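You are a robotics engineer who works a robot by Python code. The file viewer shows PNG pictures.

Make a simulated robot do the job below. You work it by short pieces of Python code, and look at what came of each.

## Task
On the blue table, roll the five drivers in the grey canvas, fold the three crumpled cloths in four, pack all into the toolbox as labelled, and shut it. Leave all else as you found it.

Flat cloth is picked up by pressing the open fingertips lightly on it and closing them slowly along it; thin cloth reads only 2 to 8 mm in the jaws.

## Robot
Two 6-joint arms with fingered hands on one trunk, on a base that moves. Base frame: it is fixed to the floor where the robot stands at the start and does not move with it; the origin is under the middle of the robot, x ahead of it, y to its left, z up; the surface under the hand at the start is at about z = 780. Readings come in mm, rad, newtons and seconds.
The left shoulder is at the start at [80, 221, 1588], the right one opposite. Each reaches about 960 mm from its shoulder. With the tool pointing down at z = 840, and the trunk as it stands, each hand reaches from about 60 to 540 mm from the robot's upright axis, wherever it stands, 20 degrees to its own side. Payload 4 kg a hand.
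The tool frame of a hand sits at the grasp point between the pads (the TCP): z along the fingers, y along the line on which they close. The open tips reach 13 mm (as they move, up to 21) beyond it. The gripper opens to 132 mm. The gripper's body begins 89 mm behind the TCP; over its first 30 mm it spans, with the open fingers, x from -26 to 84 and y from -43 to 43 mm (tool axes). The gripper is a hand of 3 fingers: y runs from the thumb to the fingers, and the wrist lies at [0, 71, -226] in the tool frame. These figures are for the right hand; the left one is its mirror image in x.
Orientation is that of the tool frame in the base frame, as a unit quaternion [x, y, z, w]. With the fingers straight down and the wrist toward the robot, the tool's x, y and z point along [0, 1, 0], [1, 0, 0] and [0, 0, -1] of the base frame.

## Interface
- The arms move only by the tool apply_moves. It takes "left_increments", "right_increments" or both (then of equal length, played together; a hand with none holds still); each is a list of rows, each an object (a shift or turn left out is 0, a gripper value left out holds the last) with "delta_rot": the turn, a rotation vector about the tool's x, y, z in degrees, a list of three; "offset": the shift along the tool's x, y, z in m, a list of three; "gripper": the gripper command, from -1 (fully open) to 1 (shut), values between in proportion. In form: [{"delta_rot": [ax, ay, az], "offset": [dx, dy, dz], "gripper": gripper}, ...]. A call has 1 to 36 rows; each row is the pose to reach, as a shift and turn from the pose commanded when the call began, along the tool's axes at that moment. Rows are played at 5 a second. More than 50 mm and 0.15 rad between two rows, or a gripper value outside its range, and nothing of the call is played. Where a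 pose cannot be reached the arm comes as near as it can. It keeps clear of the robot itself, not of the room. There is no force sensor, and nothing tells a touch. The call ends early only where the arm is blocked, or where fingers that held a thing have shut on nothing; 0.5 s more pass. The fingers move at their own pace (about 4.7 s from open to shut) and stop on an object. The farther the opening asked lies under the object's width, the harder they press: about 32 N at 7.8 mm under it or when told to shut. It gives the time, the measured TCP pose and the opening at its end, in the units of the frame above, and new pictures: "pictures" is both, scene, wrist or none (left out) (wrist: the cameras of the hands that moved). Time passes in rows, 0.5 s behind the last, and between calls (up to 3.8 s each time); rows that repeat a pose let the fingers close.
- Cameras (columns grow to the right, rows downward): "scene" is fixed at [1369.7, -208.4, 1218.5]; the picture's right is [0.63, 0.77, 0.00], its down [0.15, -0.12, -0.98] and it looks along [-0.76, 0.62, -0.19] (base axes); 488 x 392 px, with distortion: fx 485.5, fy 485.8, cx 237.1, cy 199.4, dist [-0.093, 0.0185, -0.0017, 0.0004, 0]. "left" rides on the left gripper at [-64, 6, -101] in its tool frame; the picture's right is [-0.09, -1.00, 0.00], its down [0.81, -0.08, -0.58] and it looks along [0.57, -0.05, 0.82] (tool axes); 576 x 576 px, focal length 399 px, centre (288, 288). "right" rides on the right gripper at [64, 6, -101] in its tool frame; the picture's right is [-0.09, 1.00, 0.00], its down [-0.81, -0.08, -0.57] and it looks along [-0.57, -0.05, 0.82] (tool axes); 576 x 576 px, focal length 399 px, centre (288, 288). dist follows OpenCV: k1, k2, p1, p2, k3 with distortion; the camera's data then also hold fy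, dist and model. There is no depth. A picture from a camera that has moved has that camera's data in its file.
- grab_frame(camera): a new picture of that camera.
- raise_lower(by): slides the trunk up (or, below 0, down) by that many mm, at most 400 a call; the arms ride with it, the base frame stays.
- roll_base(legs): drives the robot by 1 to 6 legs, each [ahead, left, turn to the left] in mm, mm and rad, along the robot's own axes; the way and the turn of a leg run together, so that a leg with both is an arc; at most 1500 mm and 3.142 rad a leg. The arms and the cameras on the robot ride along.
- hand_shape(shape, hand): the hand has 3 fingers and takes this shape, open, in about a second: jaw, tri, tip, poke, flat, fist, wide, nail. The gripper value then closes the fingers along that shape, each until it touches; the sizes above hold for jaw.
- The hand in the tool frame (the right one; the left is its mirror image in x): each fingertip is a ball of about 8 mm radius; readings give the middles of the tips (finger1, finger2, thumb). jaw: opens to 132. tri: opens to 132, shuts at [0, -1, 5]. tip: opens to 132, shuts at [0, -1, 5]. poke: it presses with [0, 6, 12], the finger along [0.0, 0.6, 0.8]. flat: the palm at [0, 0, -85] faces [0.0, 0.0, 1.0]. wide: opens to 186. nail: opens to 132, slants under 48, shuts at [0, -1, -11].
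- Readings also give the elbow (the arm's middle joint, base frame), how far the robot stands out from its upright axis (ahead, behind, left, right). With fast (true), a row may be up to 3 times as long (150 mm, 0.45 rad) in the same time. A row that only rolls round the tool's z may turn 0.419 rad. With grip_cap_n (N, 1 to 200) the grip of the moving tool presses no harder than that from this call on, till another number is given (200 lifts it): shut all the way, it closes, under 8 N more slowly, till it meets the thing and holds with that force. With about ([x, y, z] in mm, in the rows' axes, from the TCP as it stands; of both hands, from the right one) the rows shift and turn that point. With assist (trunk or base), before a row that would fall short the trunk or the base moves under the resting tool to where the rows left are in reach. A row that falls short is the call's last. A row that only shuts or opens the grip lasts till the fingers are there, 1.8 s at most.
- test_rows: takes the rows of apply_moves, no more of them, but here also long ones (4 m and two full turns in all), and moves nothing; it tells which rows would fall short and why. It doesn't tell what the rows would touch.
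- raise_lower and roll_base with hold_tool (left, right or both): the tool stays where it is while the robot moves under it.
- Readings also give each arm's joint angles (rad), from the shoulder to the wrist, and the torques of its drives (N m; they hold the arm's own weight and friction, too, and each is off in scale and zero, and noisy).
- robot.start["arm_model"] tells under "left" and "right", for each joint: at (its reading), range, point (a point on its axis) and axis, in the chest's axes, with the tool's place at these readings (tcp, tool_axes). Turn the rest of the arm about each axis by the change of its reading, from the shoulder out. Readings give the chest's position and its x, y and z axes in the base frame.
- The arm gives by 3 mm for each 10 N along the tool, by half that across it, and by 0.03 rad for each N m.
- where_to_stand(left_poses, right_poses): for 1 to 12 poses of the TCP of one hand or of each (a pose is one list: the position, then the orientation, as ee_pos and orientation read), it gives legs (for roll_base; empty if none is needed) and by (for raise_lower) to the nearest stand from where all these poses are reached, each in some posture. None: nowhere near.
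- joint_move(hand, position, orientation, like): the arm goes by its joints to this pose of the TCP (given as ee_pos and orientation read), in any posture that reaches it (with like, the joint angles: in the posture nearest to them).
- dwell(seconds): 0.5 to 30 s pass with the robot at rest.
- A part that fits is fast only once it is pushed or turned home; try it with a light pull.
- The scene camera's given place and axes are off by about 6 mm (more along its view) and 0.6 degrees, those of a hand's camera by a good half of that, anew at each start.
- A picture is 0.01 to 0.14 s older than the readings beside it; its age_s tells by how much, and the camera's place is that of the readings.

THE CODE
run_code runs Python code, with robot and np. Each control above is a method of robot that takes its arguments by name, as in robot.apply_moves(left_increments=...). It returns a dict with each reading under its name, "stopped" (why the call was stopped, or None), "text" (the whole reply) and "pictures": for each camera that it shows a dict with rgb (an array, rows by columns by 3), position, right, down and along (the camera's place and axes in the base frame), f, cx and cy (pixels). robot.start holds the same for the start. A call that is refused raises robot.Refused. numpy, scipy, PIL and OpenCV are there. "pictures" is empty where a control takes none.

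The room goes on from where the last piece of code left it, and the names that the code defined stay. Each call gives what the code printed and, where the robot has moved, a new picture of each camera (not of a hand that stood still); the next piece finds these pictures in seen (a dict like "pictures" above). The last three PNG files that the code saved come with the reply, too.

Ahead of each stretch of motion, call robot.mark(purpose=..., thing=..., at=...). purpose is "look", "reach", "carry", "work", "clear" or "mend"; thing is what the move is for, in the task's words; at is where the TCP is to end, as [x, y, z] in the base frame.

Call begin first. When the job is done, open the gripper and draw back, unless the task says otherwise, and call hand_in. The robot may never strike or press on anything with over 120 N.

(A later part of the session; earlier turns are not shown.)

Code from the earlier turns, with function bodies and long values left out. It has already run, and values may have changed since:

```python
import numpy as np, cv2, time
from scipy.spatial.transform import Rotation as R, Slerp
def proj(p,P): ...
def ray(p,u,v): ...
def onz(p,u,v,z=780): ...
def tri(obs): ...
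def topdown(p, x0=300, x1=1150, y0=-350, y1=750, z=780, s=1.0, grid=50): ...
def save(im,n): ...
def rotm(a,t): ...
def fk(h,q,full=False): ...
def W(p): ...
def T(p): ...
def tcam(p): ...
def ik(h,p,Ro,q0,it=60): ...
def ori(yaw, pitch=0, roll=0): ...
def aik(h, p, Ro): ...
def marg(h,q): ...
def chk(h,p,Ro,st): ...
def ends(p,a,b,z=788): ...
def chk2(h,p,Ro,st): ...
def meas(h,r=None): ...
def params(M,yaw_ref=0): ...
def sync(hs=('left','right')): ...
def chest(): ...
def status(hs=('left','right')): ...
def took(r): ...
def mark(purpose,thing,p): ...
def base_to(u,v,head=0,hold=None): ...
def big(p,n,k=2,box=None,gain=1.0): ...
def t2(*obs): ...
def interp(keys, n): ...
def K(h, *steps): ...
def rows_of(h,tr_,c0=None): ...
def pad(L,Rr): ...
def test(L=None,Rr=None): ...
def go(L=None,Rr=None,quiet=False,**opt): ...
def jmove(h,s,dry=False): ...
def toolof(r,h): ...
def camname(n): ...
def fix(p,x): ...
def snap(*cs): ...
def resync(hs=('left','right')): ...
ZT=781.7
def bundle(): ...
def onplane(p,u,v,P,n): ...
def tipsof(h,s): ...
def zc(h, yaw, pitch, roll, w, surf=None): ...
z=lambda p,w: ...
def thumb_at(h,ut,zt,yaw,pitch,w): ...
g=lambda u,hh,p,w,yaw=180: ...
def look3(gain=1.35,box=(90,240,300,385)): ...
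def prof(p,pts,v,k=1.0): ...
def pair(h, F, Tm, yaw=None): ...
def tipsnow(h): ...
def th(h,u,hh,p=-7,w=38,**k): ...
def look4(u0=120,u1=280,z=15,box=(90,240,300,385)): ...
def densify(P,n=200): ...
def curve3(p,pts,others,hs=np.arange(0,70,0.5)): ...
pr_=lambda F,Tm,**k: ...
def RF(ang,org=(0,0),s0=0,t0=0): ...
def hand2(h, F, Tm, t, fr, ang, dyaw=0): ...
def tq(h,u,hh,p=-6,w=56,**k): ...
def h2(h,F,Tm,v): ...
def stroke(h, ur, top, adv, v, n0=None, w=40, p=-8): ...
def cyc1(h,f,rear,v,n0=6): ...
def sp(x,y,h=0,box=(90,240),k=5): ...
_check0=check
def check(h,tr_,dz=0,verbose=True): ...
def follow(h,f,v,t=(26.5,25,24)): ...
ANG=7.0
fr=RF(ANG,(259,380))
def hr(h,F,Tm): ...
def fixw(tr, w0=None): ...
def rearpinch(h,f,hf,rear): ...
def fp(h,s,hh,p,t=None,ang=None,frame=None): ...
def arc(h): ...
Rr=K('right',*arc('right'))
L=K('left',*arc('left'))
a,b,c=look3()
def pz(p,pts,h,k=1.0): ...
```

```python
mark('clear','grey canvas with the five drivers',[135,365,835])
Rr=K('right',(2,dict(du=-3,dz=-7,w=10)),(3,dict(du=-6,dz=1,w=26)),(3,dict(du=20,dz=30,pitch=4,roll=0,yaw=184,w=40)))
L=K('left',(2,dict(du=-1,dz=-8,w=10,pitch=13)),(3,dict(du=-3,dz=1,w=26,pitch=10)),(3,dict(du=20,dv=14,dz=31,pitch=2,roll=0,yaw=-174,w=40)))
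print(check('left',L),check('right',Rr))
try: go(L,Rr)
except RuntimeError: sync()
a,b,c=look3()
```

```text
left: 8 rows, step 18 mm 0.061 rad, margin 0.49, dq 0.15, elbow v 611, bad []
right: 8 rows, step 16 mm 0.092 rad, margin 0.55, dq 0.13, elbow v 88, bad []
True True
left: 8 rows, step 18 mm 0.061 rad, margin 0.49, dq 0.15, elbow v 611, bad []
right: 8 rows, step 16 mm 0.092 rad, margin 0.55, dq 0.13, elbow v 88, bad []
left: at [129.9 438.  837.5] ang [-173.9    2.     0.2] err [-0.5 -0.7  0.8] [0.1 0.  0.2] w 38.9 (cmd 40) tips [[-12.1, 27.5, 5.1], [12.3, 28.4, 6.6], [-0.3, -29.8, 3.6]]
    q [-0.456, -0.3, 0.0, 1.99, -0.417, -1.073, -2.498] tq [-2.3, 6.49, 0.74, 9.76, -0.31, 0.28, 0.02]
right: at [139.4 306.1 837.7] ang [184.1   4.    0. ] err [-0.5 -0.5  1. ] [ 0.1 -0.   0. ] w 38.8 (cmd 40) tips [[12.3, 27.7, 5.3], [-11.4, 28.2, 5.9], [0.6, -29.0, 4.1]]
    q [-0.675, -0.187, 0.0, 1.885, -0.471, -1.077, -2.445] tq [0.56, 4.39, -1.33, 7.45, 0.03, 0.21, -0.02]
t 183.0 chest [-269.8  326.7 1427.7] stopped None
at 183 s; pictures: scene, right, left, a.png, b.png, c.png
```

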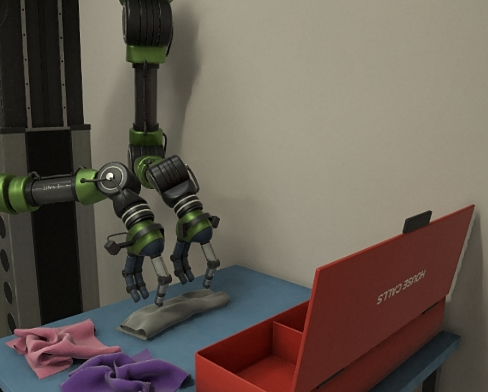

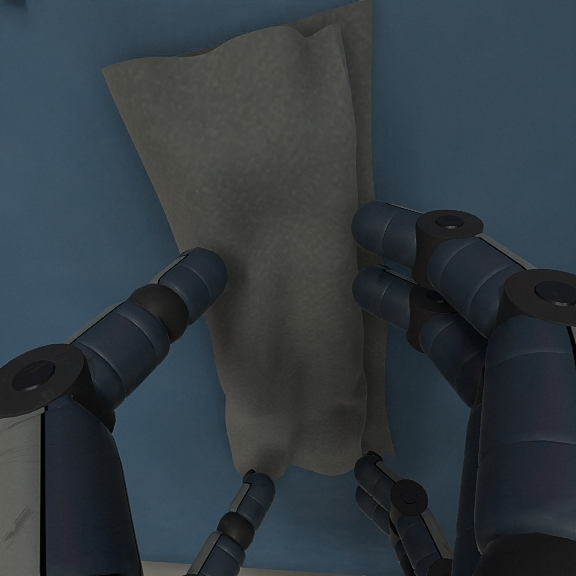

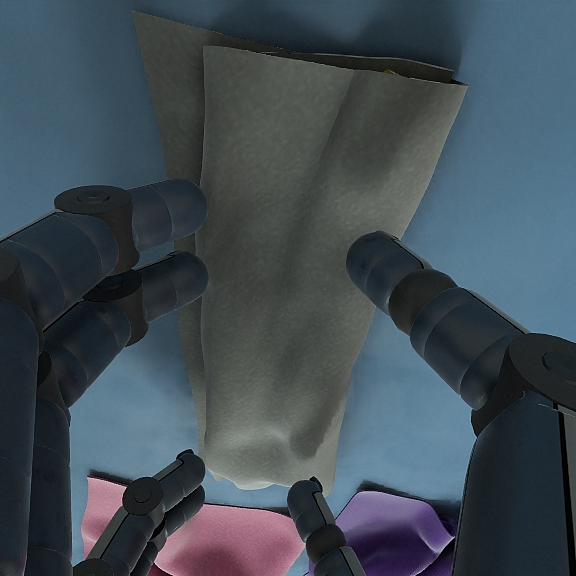

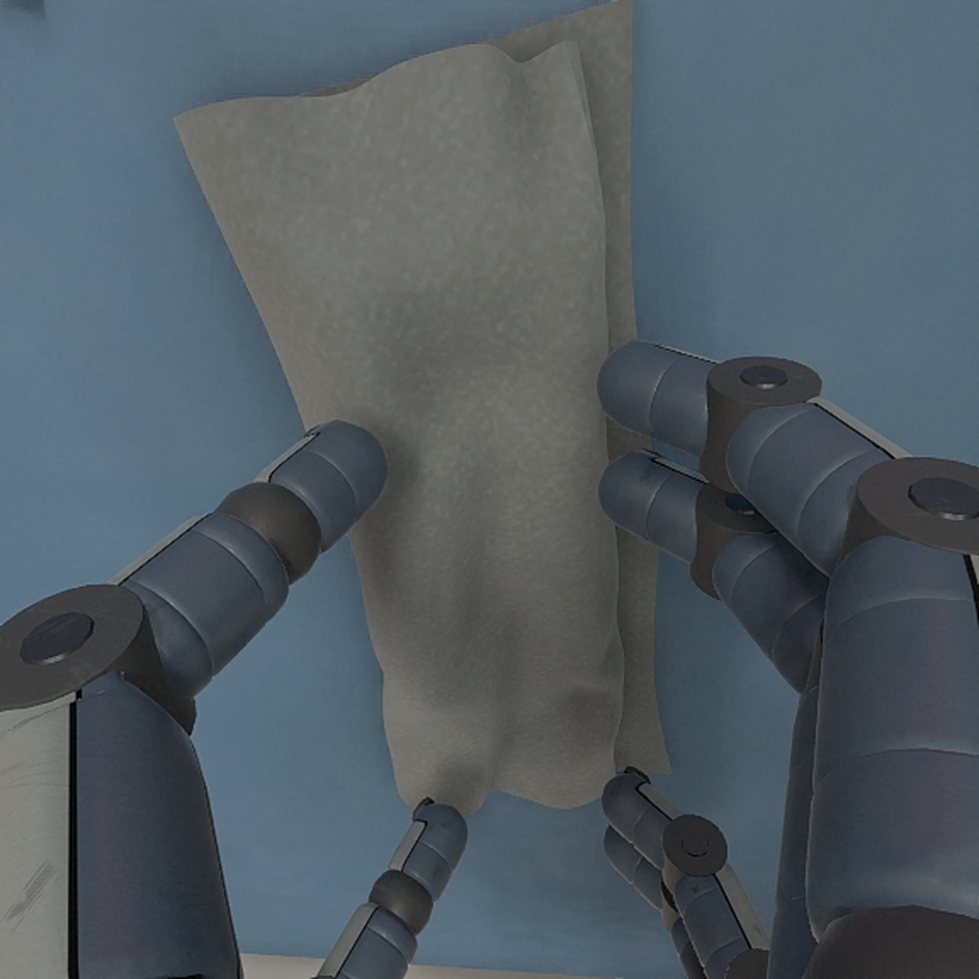

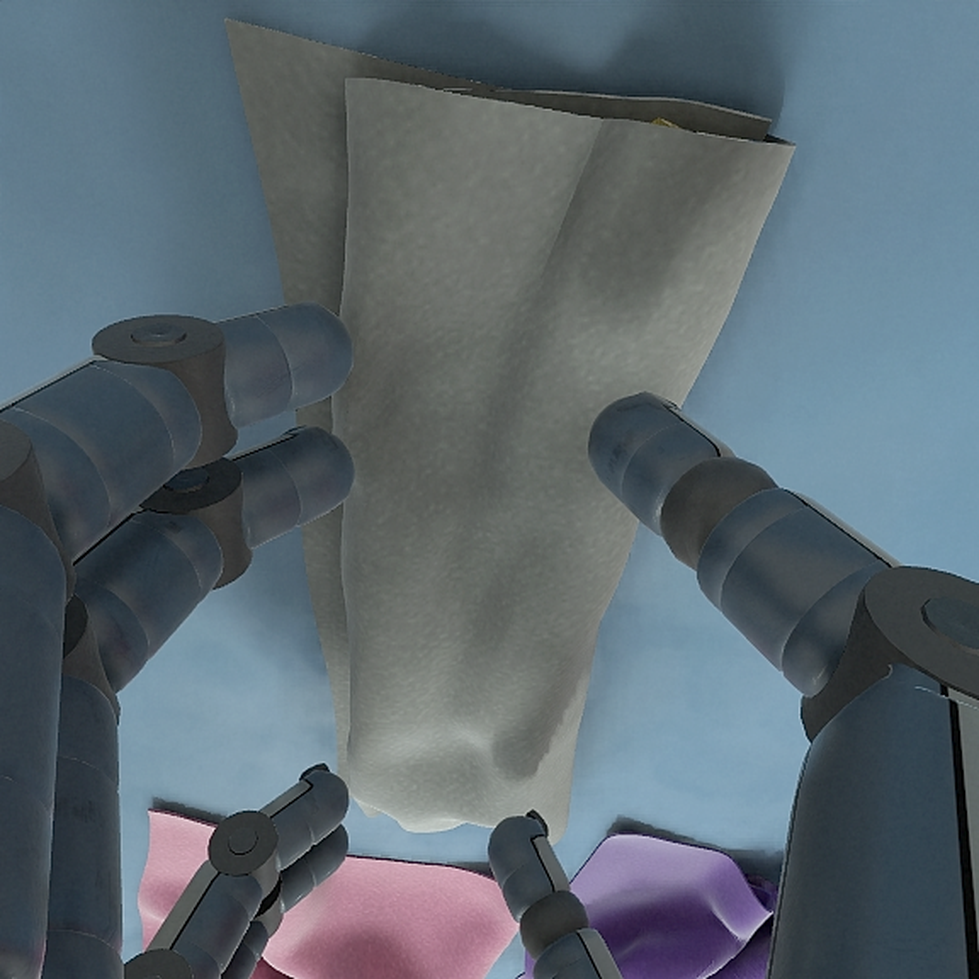

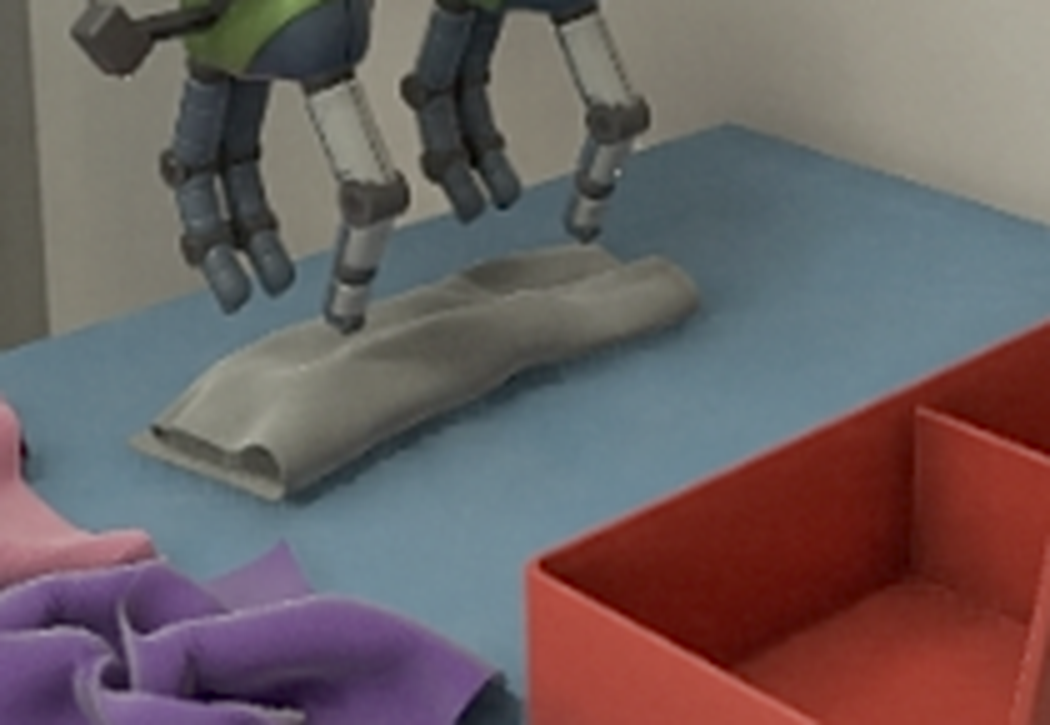

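```python
save(np.vstack([topdown(a,60,220,220,510,z=ZT+8,s=3.4,grid=10),topdown(b,60,220,220,510,z=ZT+8,s=3.4,grid=10)]),'a.png')
big(b,'b.png',4,(230,20,490,130),gain=1.6)
big(c,'c.png',16,(110,310,160,345),gain=1.5)
print('tail',pz(b,[(133,11),(160,140),(185,340),(200,440)],1),pz(a,[(372,1),(375,200),(385,400),(393,455)],1))
print('front',pz(b,[(204,47),(202,150),(200,350),(205,440)],8),pz(a,[(338,25),(355,150),(362,330),(363,440)],8))
print('rear',pz(b,[(467,86),(430,180),(385,290),(350,380),(335,480)],8),pz(a,[(103,70),(145,170),(180,250),(215,350),(226,410),(235,468)],8))
```

```text
tail [[76.0, 487.0], [85.0, 449.0], [99.0, 352.0], [113.0, 268.0]] [[116.0, 237.0], [108.0, 304.0], [90.0, 429.0], [78.0, 484.0]]
front [[99.0, 482.0], [101.0, 451.0], [108.0, 353.0], [116.0, 279.0]] [[127.0, 243.0], [119.0, 281.0], [109.0, 369.0], [101.0, 458.0]]
rear [[185.0, 488.0], [186.0, 456.0], [186.0, 404.0], [188.0, 344.0], [206.0, 247.0]] [[207.0, 254.0], [200.0, 289.0], [193.0, 325.0], [185.0, 385.0], [184.0, 435.0], [185.0, 497.0]]
at 183 s; pictures: a.png, b.png, c.png
```

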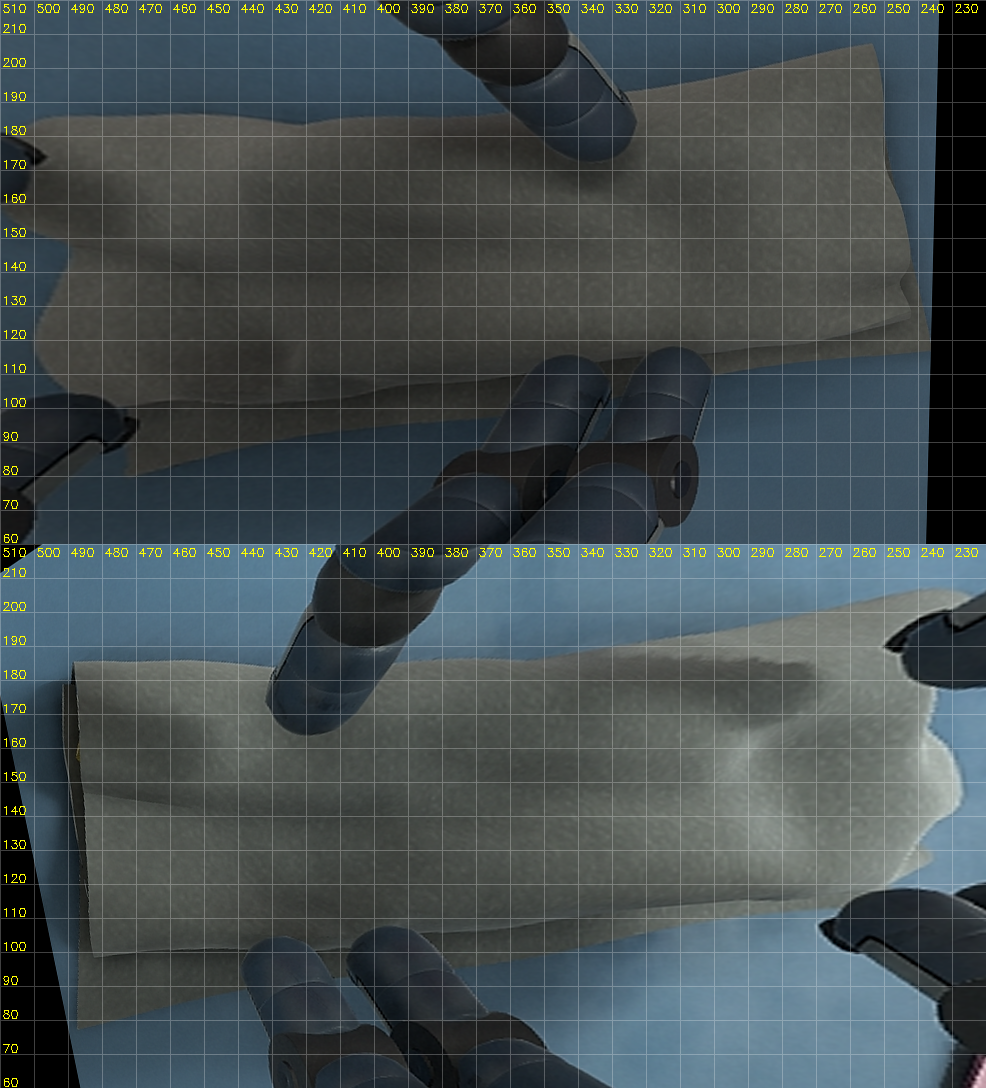

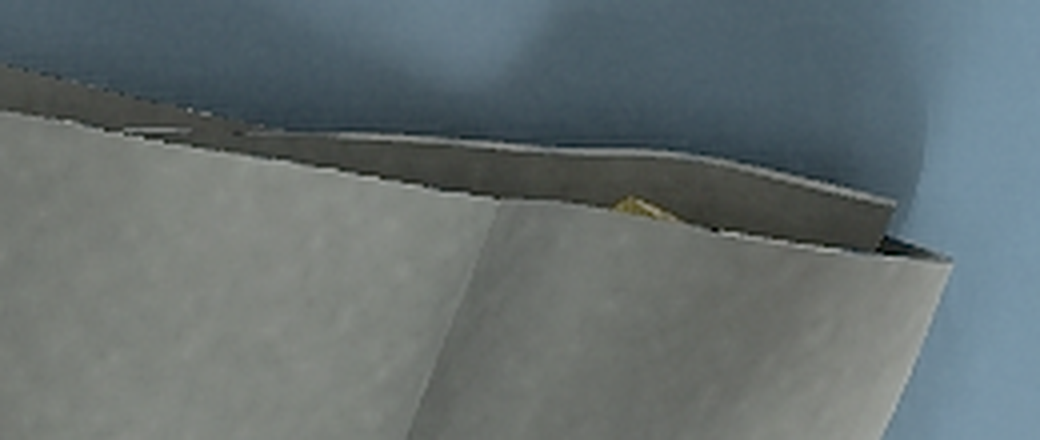

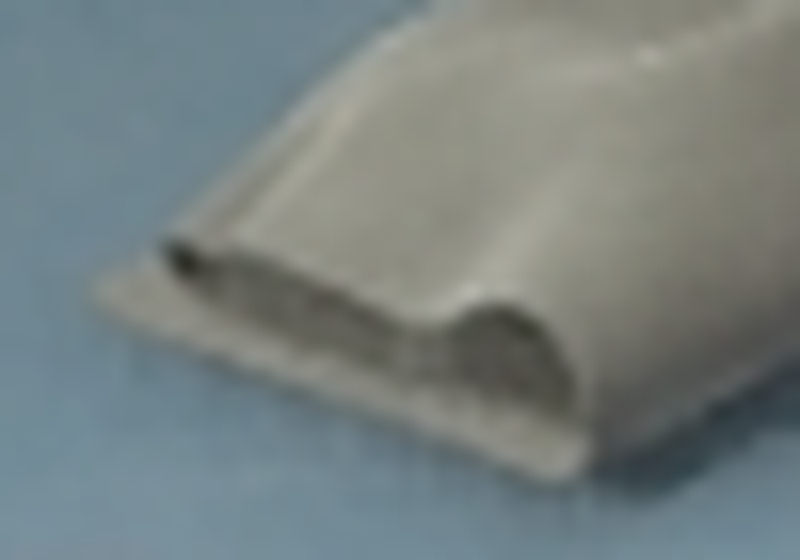

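```python
ANG=3.0
fr=RF(ANG,(186,382))
def hr(h,F,Tm,t=None): return hand2(h,F,Tm,(-59 if h=='right' else 60) if t is None else t,fr,ANG)
Rr=K('right',(5,hr('right',(-60,34),(16,31))),(3,hr('right',(-60,11.2),(16,8.4))),(7,hr('right',(-60,11.2),(-13,8.4))))
L=K('left',(5,hr('left',(-43,34),(17,31))),(3,hr('left',(-43,11.2),(17,8.4))),(5,hr('left',(-43,11.2),(-3,8.4))),(2,{}))
print(np.round(Rr[[4,7,-1]],1),np.round(L[[4,7,-1]],1))
print(check('left',L),check('right',Rr))
for u in (280,320):
  for p in (45,55,62):
    s=np.array([[u,460,815,-180,p,0,30]]);print(u,p,end=' ');_check0('left',s)
    s=np.array([[u,340,815,180,p,0,30]]);print(u,p,end=' ');_check0('right',s)
```

```text
[[167.  321.9 818.6 183.   -3.   -0.2  59.9]
 [166.9 321.9 795.9 183.   -2.9  -0.1  59.9]
 [152.6 321.2 795.9 183.   -4.6  -0.2  30.9]] [[ 169.8  441.2  818.6 -177.    -3.8   -0.2   43.9]
 [ 169.8  441.2  795.9 -177.    -3.6   -0.2   43.9]
 [ 159.9  440.7  795.9 -177.    -5.4   -0.3   23.9]]
left: 15 rows, step 11 mm 0.031 rad, margin 0.30, dq 0.05, elbow v 572, bad []
right: 15 rows, step 10 mm 0.034 rad, margin 0.49, dq 0.04, elbow v 121, bad []
True True
280 45 left: 1 rows, step 153 mm 0.757 rad, margin 0.79, dq 0.00, elbow v 559, bad []
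280 45 right: 1 rows, step 146 mm 0.719 rad, margin 1.00, dq 0.00, elbow v 128, bad []
280 55 left: 1 rows, step 153 mm 0.931 rad, margin 0.36, dq 0.00, elbow v 559, bad []
280 55 right: 1 rows, step 146 mm 0.893 rad, margin 0.81, dq 0.00, elbow v 133, bad []
280 62 left: 1 rows, step 153 mm 1.052 rad, margin 0.21, dq 0.00, elbow v 556, bad []
280 62 right: 1 rows, step 146 mm 1.014 rad, margin 0.64, dq 0.00, elbow v 143, bad []
320 45 left: 1 rows, step 192 mm 0.757 rad, margin 0.74, dq 0.00, elbow v 547, bad []
320 45 right: 1 rows, step 184 mm 0.719 rad, margin 0.90, dq 0.00, elbow v 146, bad []
320 55 left: 1 rows, step 192 mm 0.931 rad, margin 0.30, dq 0.00, elbow v 546, bad []
320 55 right: 1 rows, step 184 mm 0.893 rad, margin 0.74, dq 0.00, elbow v 152, bad []
320 62 left: 1 rows, step 192 mm 1.052 rad, margin 0.16, dq 0.00, elbow v 543, bad []
320 62 right: 1 rows, step 184 mm 1.014 rad, margin 0.57, dq 0.00, elbow v 162, bad []
at 183 s; pictures: none, as the robot has not moved
```

```python
mark('work','grey canvas with the five drivers',[156,381,796])
try: go(L,Rr,grip_cap_n=12)
except RuntimeError: sync()
a,b,c=look3()
for h in ('left','right'): print(h,np.round(tipsnow(h),1).tolist())
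```

```text
left: 15 rows, step 11 mm 0.031 rad, margin 0.30, dq 0.05, elbow v 572, bad []
right: 15 rows, step 10 mm 0.034 rad, margin 0.49, dq 0.04, elbow v 121, bad []
left: at [160.  440.4 796.8] ang [-177.    -5.3   -0.3] err [ 0.1 -0.3  0.9] [-0.   0.1  0. ] w 21.2 (cmd 24) tips [[-11.6, 16.0, 4.8], [11.6, 19.4, 4.9], [-0.3, -15.8, 3.1]]
    q [-0.353, -0.164, 0.0, 1.777, -0.258, -1.059, -2.676] tq [-2.62, 8.72, 0.02, 8.44, -0.27, 0.38, 0.1]
right: at [153.8 321.4 798.5] ang [183.   -4.6  -0.1] err [1.2 0.2 2.6] [-0.  -0.   0.1] w 33.8 (cmd 31) tips [[11.6, 22.5, 4.0], [-12.2, 24.0, 4.7], [-0.3, -22.5, 1.7]]
    q [-0.628, -0.056, 0.0, 1.674, -0.361, -1.107, -2.485] tq [-0.26, 4.27, -0.72, 5.49, 0.25, -0.2, -0.11]
t 186.6 chest [-269.3  326.7 1427.7] stopped None
left [[143.0, 451.1, 11.8], [140.8, 427.8, 12.0], [175.4, 441.5, 10.6]]
right [[131.7, 308.6, 14.6], [128.9, 332.3, 14.1], [176.0, 322.8, 13.3]]
at 187 s; pictures: scene, right, left, a.png, b.png, c.png
```

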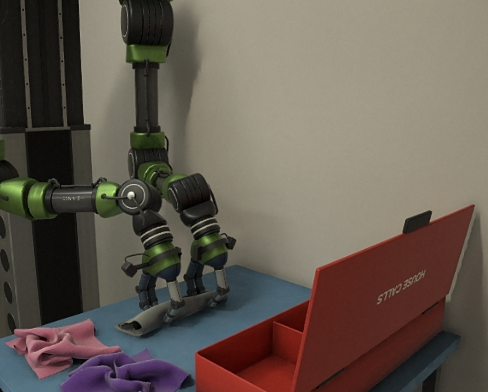

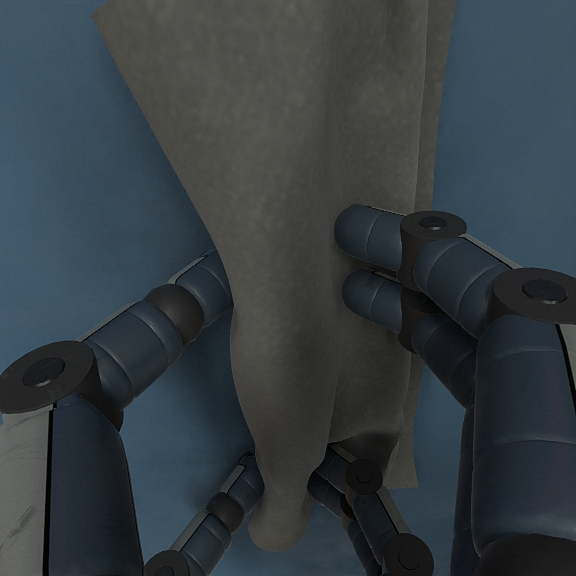

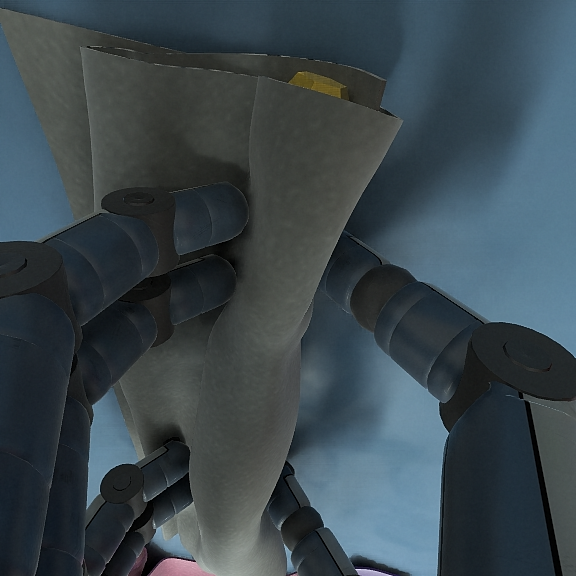

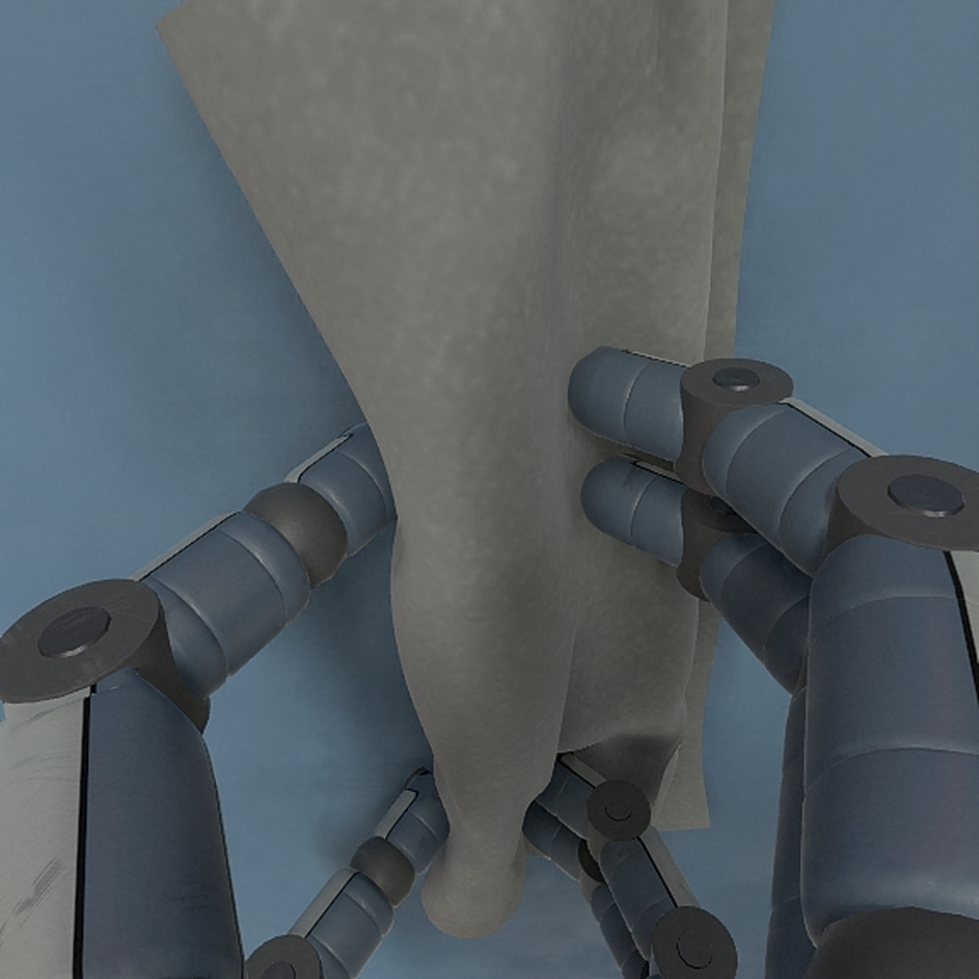

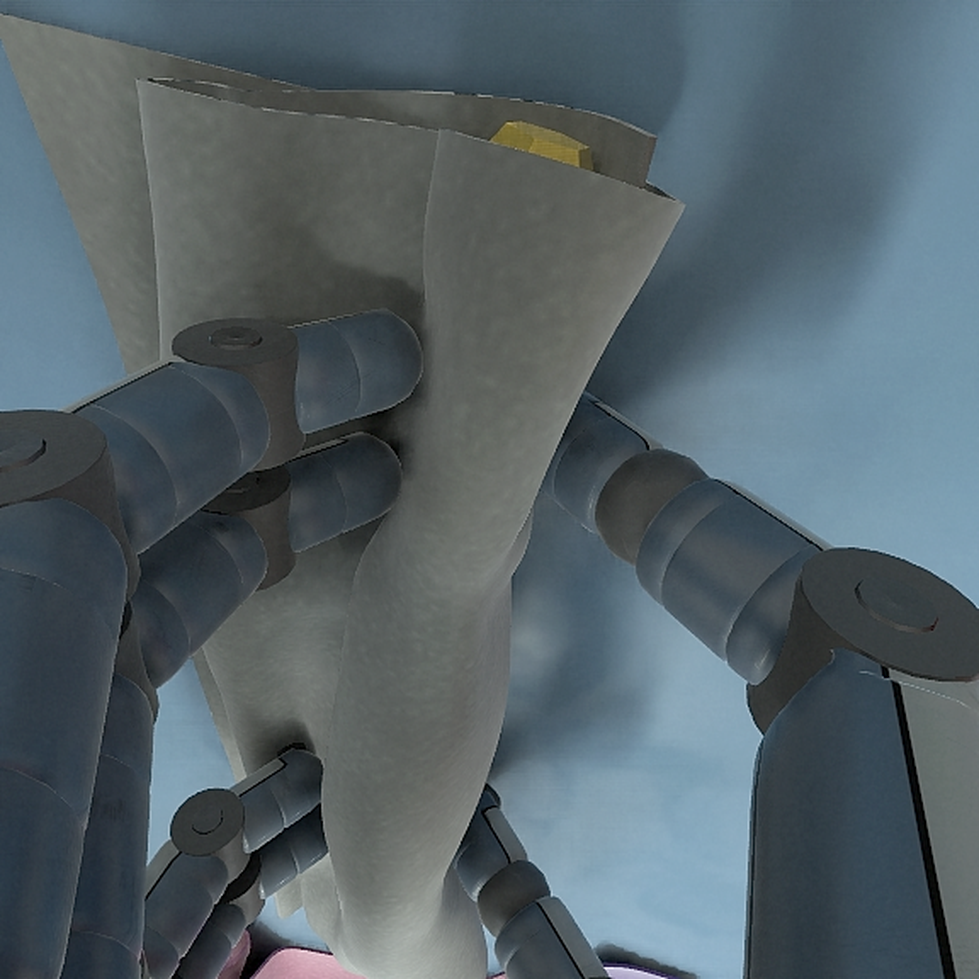

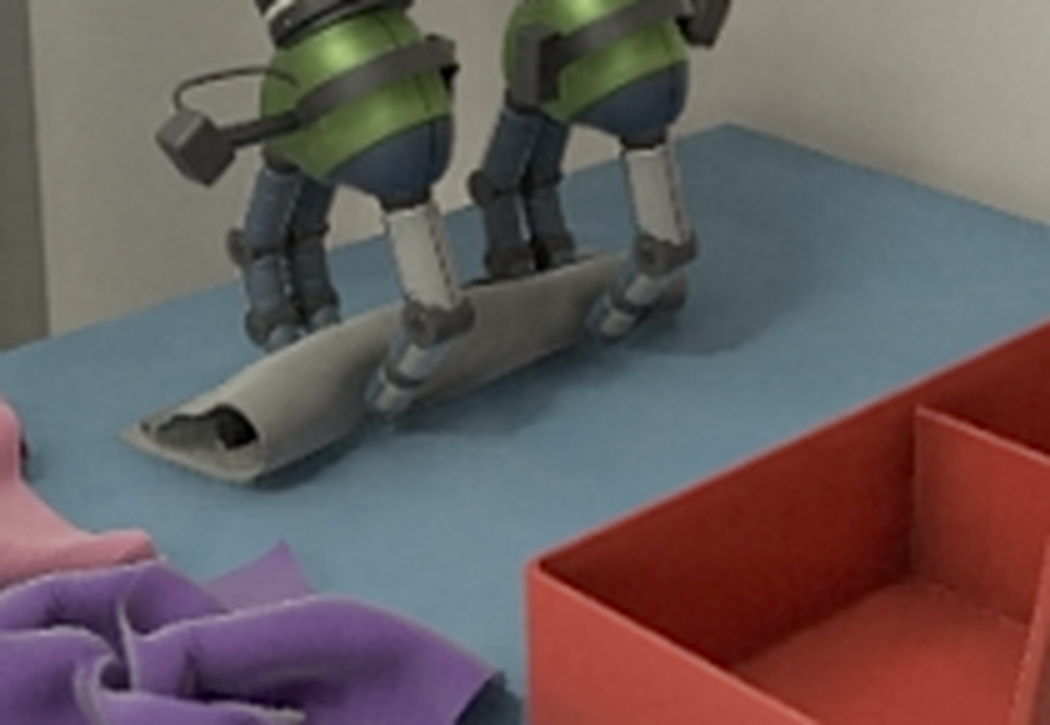

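```python
fr=RF(2,(0,397))
ANG=2
def piv(h,f,hf,D,p,w):
    d=hr(h,(f,hf),(f+D*np.cos(np.radians(p)),hf+D*np.sin(np.radians(p))));d['w']=w;return d
Rr=K('right',(2,dict(w=24,dz=1.5)),(7,piv('right',282,13.3,45,0,24)),(8,piv('right',290,12.5,45,54,24)))
L=K('left',(2,dict(w=12,dz=0.3)),(7,piv('left',293,11.5,33,0,12)),(8,piv('left',298,11.5,33,54,12)))
test(L,Rr)
print(np.round(Rr[-1],1),np.round(L[-1],1))
```

```text
left: 17 rows, step 32 mm 0.162 rad, margin 0.14, dq 0.70, elbow v 553, bad []
right: 17 rows, step 33 mm 0.162 rad, margin 0.45, dq 0.38, elbow v 182, bad []
every row is in reach
left fingertips at the last pose, as now bent (base frame): [[680.0, 416.0, 792.0], [682.0, 392.0, 791.0], [701.0, 407.0, 820.0]]
right fingertips at the last pose, as now bent (base frame): [[692.0, 273.0, 795.0], [688.0, 297.0, 793.0], [716.0, 289.0, 831.0]]
[301.4 348.5 814.8 183.3  52.7   2.6  24. ] [ 301.7  467.6  808.9 -176.7   52.2    2.6   12. ]
at 187 s; pictures: scene
```

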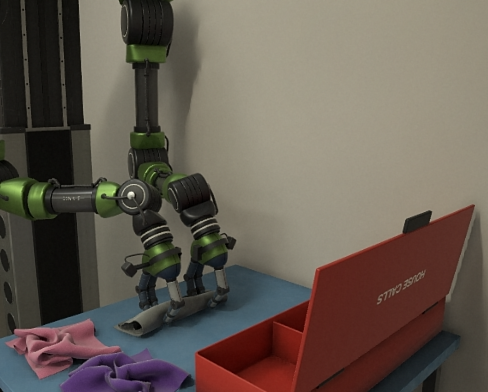

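```python
def qpath(h,tr_):
    cp,cR=chest();return np.array([aik(h,(s[:3]-cp)@cR,cR.T@ori(*s[3:6])) for s in tr_])
Rr=K('right',(2,dict(w=24,dz=1.5)),(7,piv('right',275,13.3,45,2,24)),(4,piv('right',290,12.8,45,22,24)),(4,piv('right',290,12.5,45,38,24)),(4,piv('right',290,12.5,45,50,24)))
L=K('left',(2,dict(w=12,dz=0.3)),(7,piv('left',285,11.5,33,2,12)),(4,piv('left',298,11.5,33,22,12)),(4,piv('left',298,11.5,33,38,12)),(4,piv('left',298,11.5,33,50,12)))
print(check('left',L),check('right',Rr));print(np.round(qpath('left',L),2))
```

```text
left: 21 rows, step 29 mm 0.107 rad, margin 0.15, dq 0.33, elbow v 553, bad []
right: 21 rows, step 30 mm 0.107 rad, margin 0.47, dq 0.16, elbow v 177, bad []
True True
[[-0.3 -0.1  1.8 -0.2 -1.1 -2.7]
 [-0.3 -0.1  1.8 -0.2 -1.1 -2.7]
 [-0.3 -0.1  1.7 -0.2 -1.1 -2.7]
 [-0.3 -0.1  1.7 -0.2 -1.  -2.7]
 [-0.3 -0.   1.6 -0.2 -1.  -2.8]
 [-0.2  0.   1.6 -0.2 -1.  -2.8]
 [-0.2  0.1  1.5 -0.2 -1.  -2.8]
 [-0.2  0.1  1.4 -0.2 -0.9 -2.9]
 [-0.2  0.1  1.4 -0.2 -0.9 -2.9]
 [-0.2  0.1  1.4 -0.2 -0.8 -2.8]
 [-0.2  0.1  1.5 -0.3 -0.7 -2.8]
 [-0.2  0.   1.5 -0.4 -0.6 -2.7]
 [-0.2 -0.   1.5 -0.5 -0.5 -2.6]
 [-0.2 -0.1  1.5 -0.6 -0.4 -2.4]
 [-0.2 -0.1  1.5 -0.8 -0.4 -2.2]
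 [-0.3 -0.1  1.5 -1.1 -0.3 -2. ]
 [-0.3 -0.1  1.5 -1.4 -0.3 -1.7]
 [-0.3 -0.1  1.5 -1.7 -0.3 -1.4]
 [-0.3 -0.1  1.4 -2.  -0.3 -1.1]
 [-0.3 -0.1  1.4 -2.2 -0.4 -0.9]
 [-0.3 -0.1  1.4 -2.3 -0.4 -0.8]]
at 187 s; pictures: none, as the robot has not moved
```

```python
Rr=K('right',(2,dict(w=24,dz=1.5)),(7,piv('right',275,13.3,45,2,24)),(4,piv('right',290,12.8,45,22,24)),(5,piv('right',290,12.5,45,38,24)),(5,piv('right',290,12.5,45,50,24)))
L=K('left',(2,dict(w=12,dz=0.3)),(7,piv('left',285,11.5,33,2,12)),(4,piv('left',298,11.5,33,22,12)),(5,piv('left',298,11.5,33,38,12)),(5,piv('left',298,11.5,33,50,12)))
mark('work','grey canvas with the five drivers',[302,408,812])
try: go(L,Rr)
except RuntimeError: sync()
a,b,c=look3()
for h in ('left','right'): print(h,np.round(tipsnow(h),1).tolist())
```

```text
left: 23 rows, step 29 mm 0.108 rad, margin 0.15, dq 0.26, elbow v 553, bad []
right: 23 rows, step 30 mm 0.108 rad, margin 0.47, dq 0.14, elbow v 177, bad []
left: at [303.4 467.2 809.1] ang [-176.9   48.     2.1] err [ 0.6 -0.4  0.6] [ 0.1 -0.3 -0.1] w 9.4 (cmd 12) tips [[-12.0, 12.4, 5.0], [12.0, 13.5, 4.1], [0.5, -11.7, 4.2]]
    q [-0.307, -0.157, 0.0, 1.408, -2.239, -0.44, -0.84] tq [-2.81, 9.16, 0.11, 9.62, -0.47, -0.84, 0.12]
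right: at [302.7 348.4 814.4] ang [183.4  48.5   2.4] err [-0.1 -0.1  0.4] [ 0.4 -0.2  0.2] w 18.5 (cmd 24) tips [[11.2, 16.9, 5.1], [-11.7, 17.0, 5.1], [-0.2, -17.4, 4.0]]
    q [-0.702, 0.028, 0.0, 1.227, -1.916, -0.714, -1.11] tq [-0.57, 7.11, -0.74, 6.1, -0.27, -0.49, -0.03]
t 191.9 chest [-268.5  327.  1427.7] stopped None
left [[298.4, 479.0, 14.8], [297.9, 455.0, 14.7], [314.4, 467.1, 33.3]]
right [[295.8, 336.9, 16.7], [294.8, 359.8, 16.6], [317.1, 349.2, 43.1]]
at 192 s; pictures: scene, right, left, a.png, b.png, c.png
```

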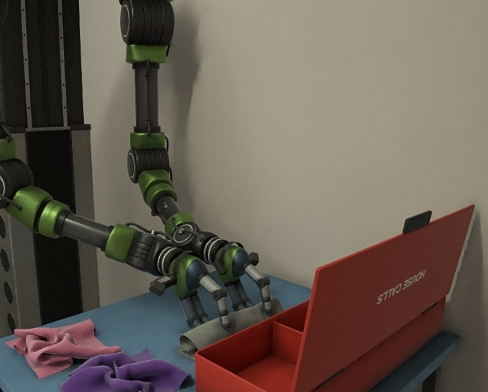

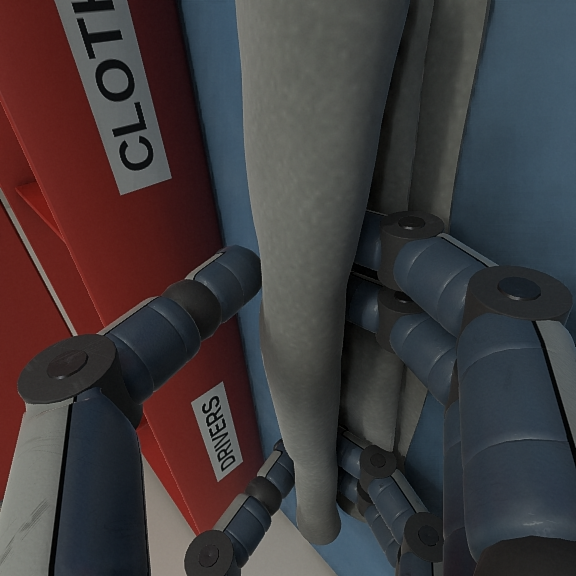

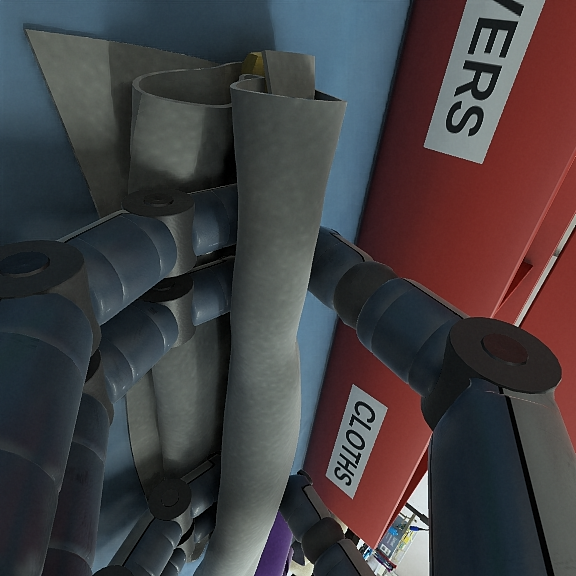

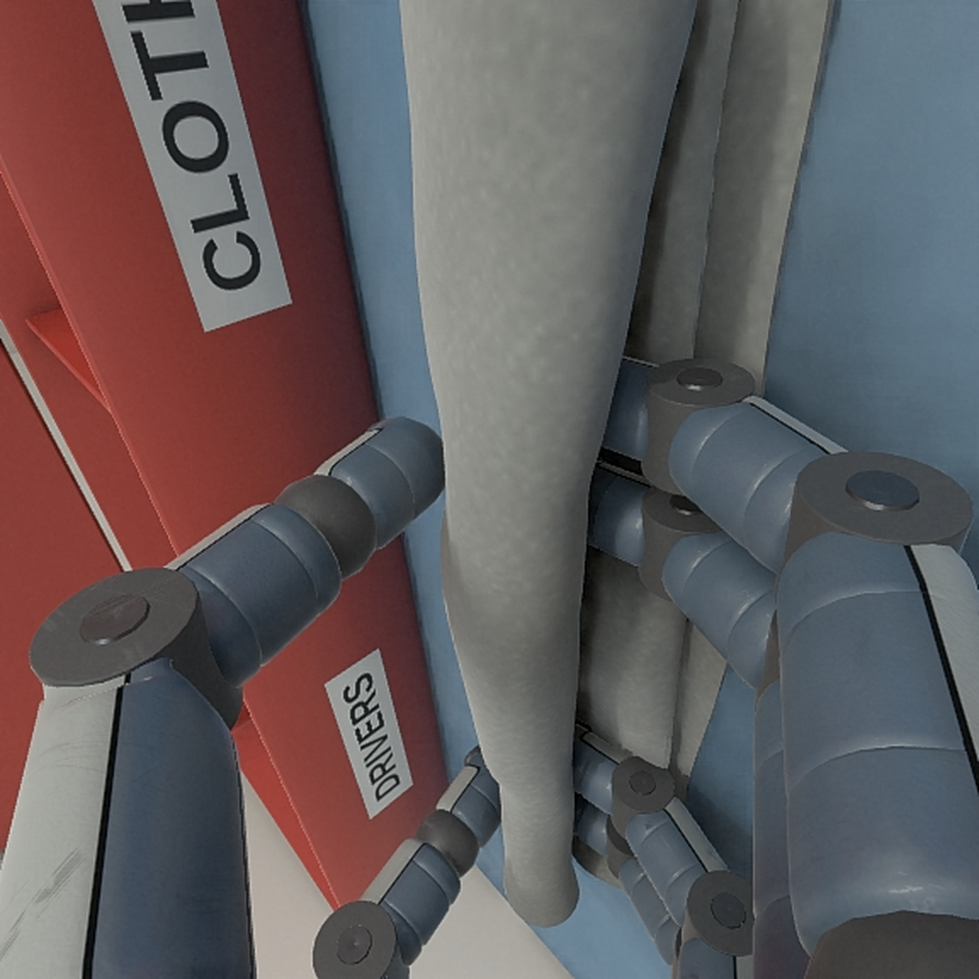

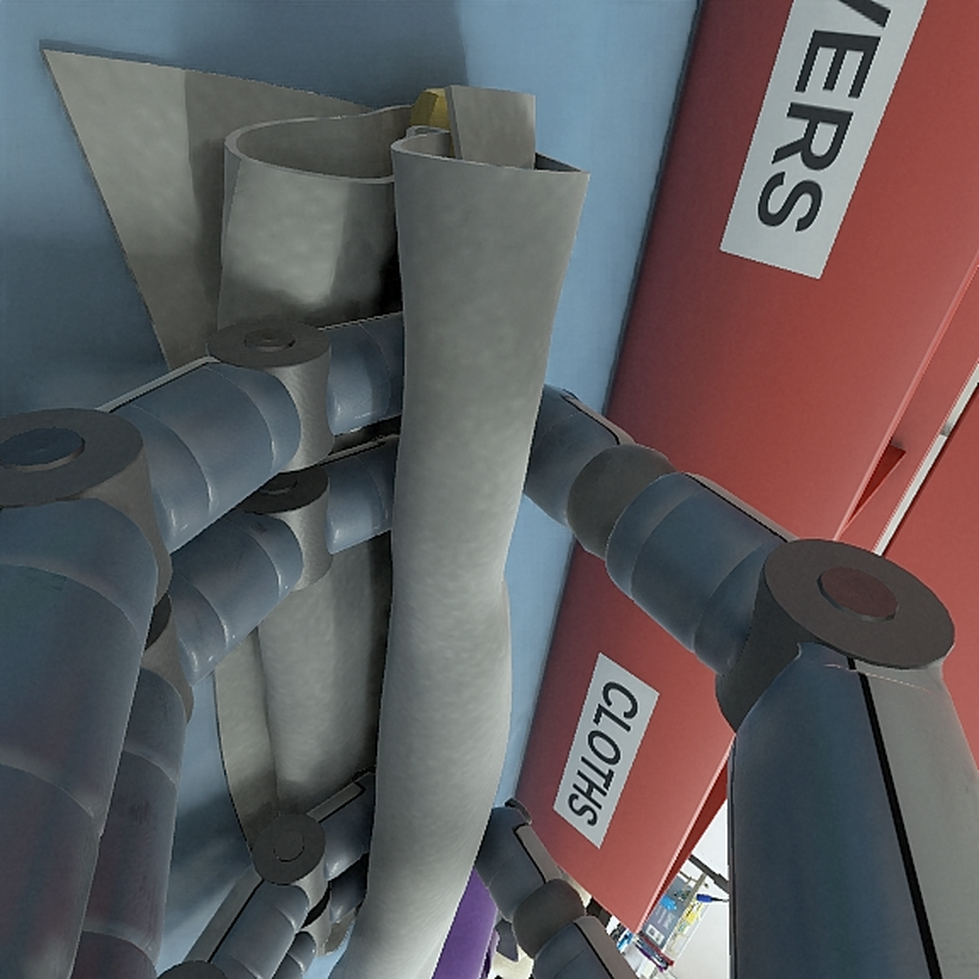

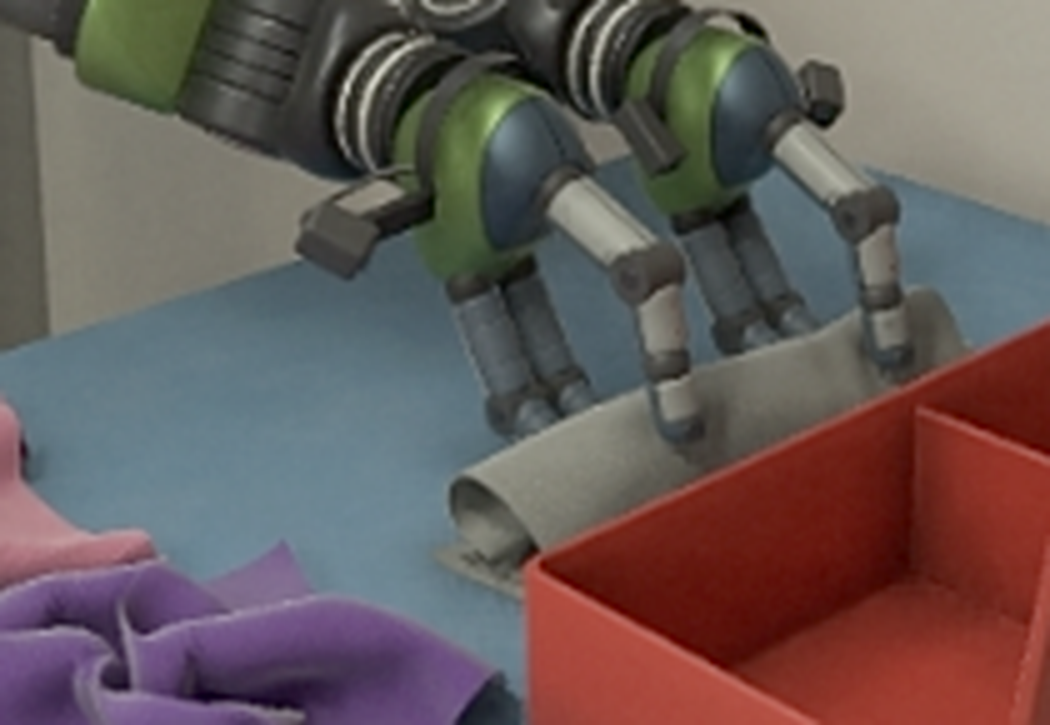

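```python
Rr=K('right',(5,hr('right',(274,15.5),(302,42))),(4,hr('right',(250,16),(287,35))),(3,hr('right',(232,20),(274,30.5))))
L=K('left',(5,hr('left',(278,14.5),(301,35))),(4,hr('left',(253,15),(287,30.5))),(3,hr('left',(234,19),(274,27.5))))
print(check('left',L),check('right',Rr),np.round(Rr[:,6]),np.round(L[:,6]))
mark('work','grey canvas with the five drivers',[253,406,810])
try: go(L,Rr)
except RuntimeError: sync()
a,b,c=look3()
for h in ('left','right'): print(h,np.round(tipsnow(h),1).tolist())
```

```text
left: 12 rows, step 6 mm 0.084 rad, margin 0.29, dq 0.34, elbow v 556, bad []
right: 12 rows, step 6 mm 0.089 rad, margin 0.70, dq 0.19, elbow v 142, bad []
True True [24. 23. 23. 23. 22. 23. 24. 25. 25. 26. 27. 27.] [13. 13. 14. 14. 15. 16. 18. 20. 21. 22. 24. 25.]
left: 12 rows, step 6 mm 0.084 rad, margin 0.29, dq 0.34, elbow v 556, bad []
right: 12 rows, step 6 mm 0.089 rad, margin 0.70, dq 0.19, elbow v 142, bad []
left: at [249.8 465.8 809.6] ang [-177.9   10.5    0.5] err [-0.7  0.   0.4] [ 0.  -0.1  0.1] w 23.1 (cmd 25) tips [[-12.2, 19.8, 4.9], [12.5, 19.7, 4.9], [0.0, -20.8, 4.7]]
    q [-0.258, -0.108, 0.0, 1.698, -0.333, -0.756, -2.709] tq [-2.04, 11.83, 0.18, 10.13, -0.14, 0.45, -0.01]
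right: at [253.7 346.6 811.3] ang [182.2  12.6   0.4] err [ 0.1 -0.3  0.1] [ 0.2 -0.1 -0. ] w 26.0 (cmd 27) tips [[11.7, 22.4, 6.3], [-11.8, 21.8, 4.7], [0.1, -22.8, 3.9]]
    q [-0.628, 0.056, 0.0, 1.513, -0.634, -0.846, -2.304] tq [1.37, 7.74, -0.26, 6.82, -0.08, 0.13, -0.07]
t 195.3 chest [-268.1  327.  1427.7] stopped None
left [[230.8, 477.4, 19.5], [231.8, 452.7, 19.5], [271.1, 466.6, 27.1]]
right [[233.6, 334.1, 18.6], [233.0, 357.6, 20.2], [276.7, 347.3, 30.8]]
at 195 s; pictures: scene, right, left, a.png, b.png, c.png
```

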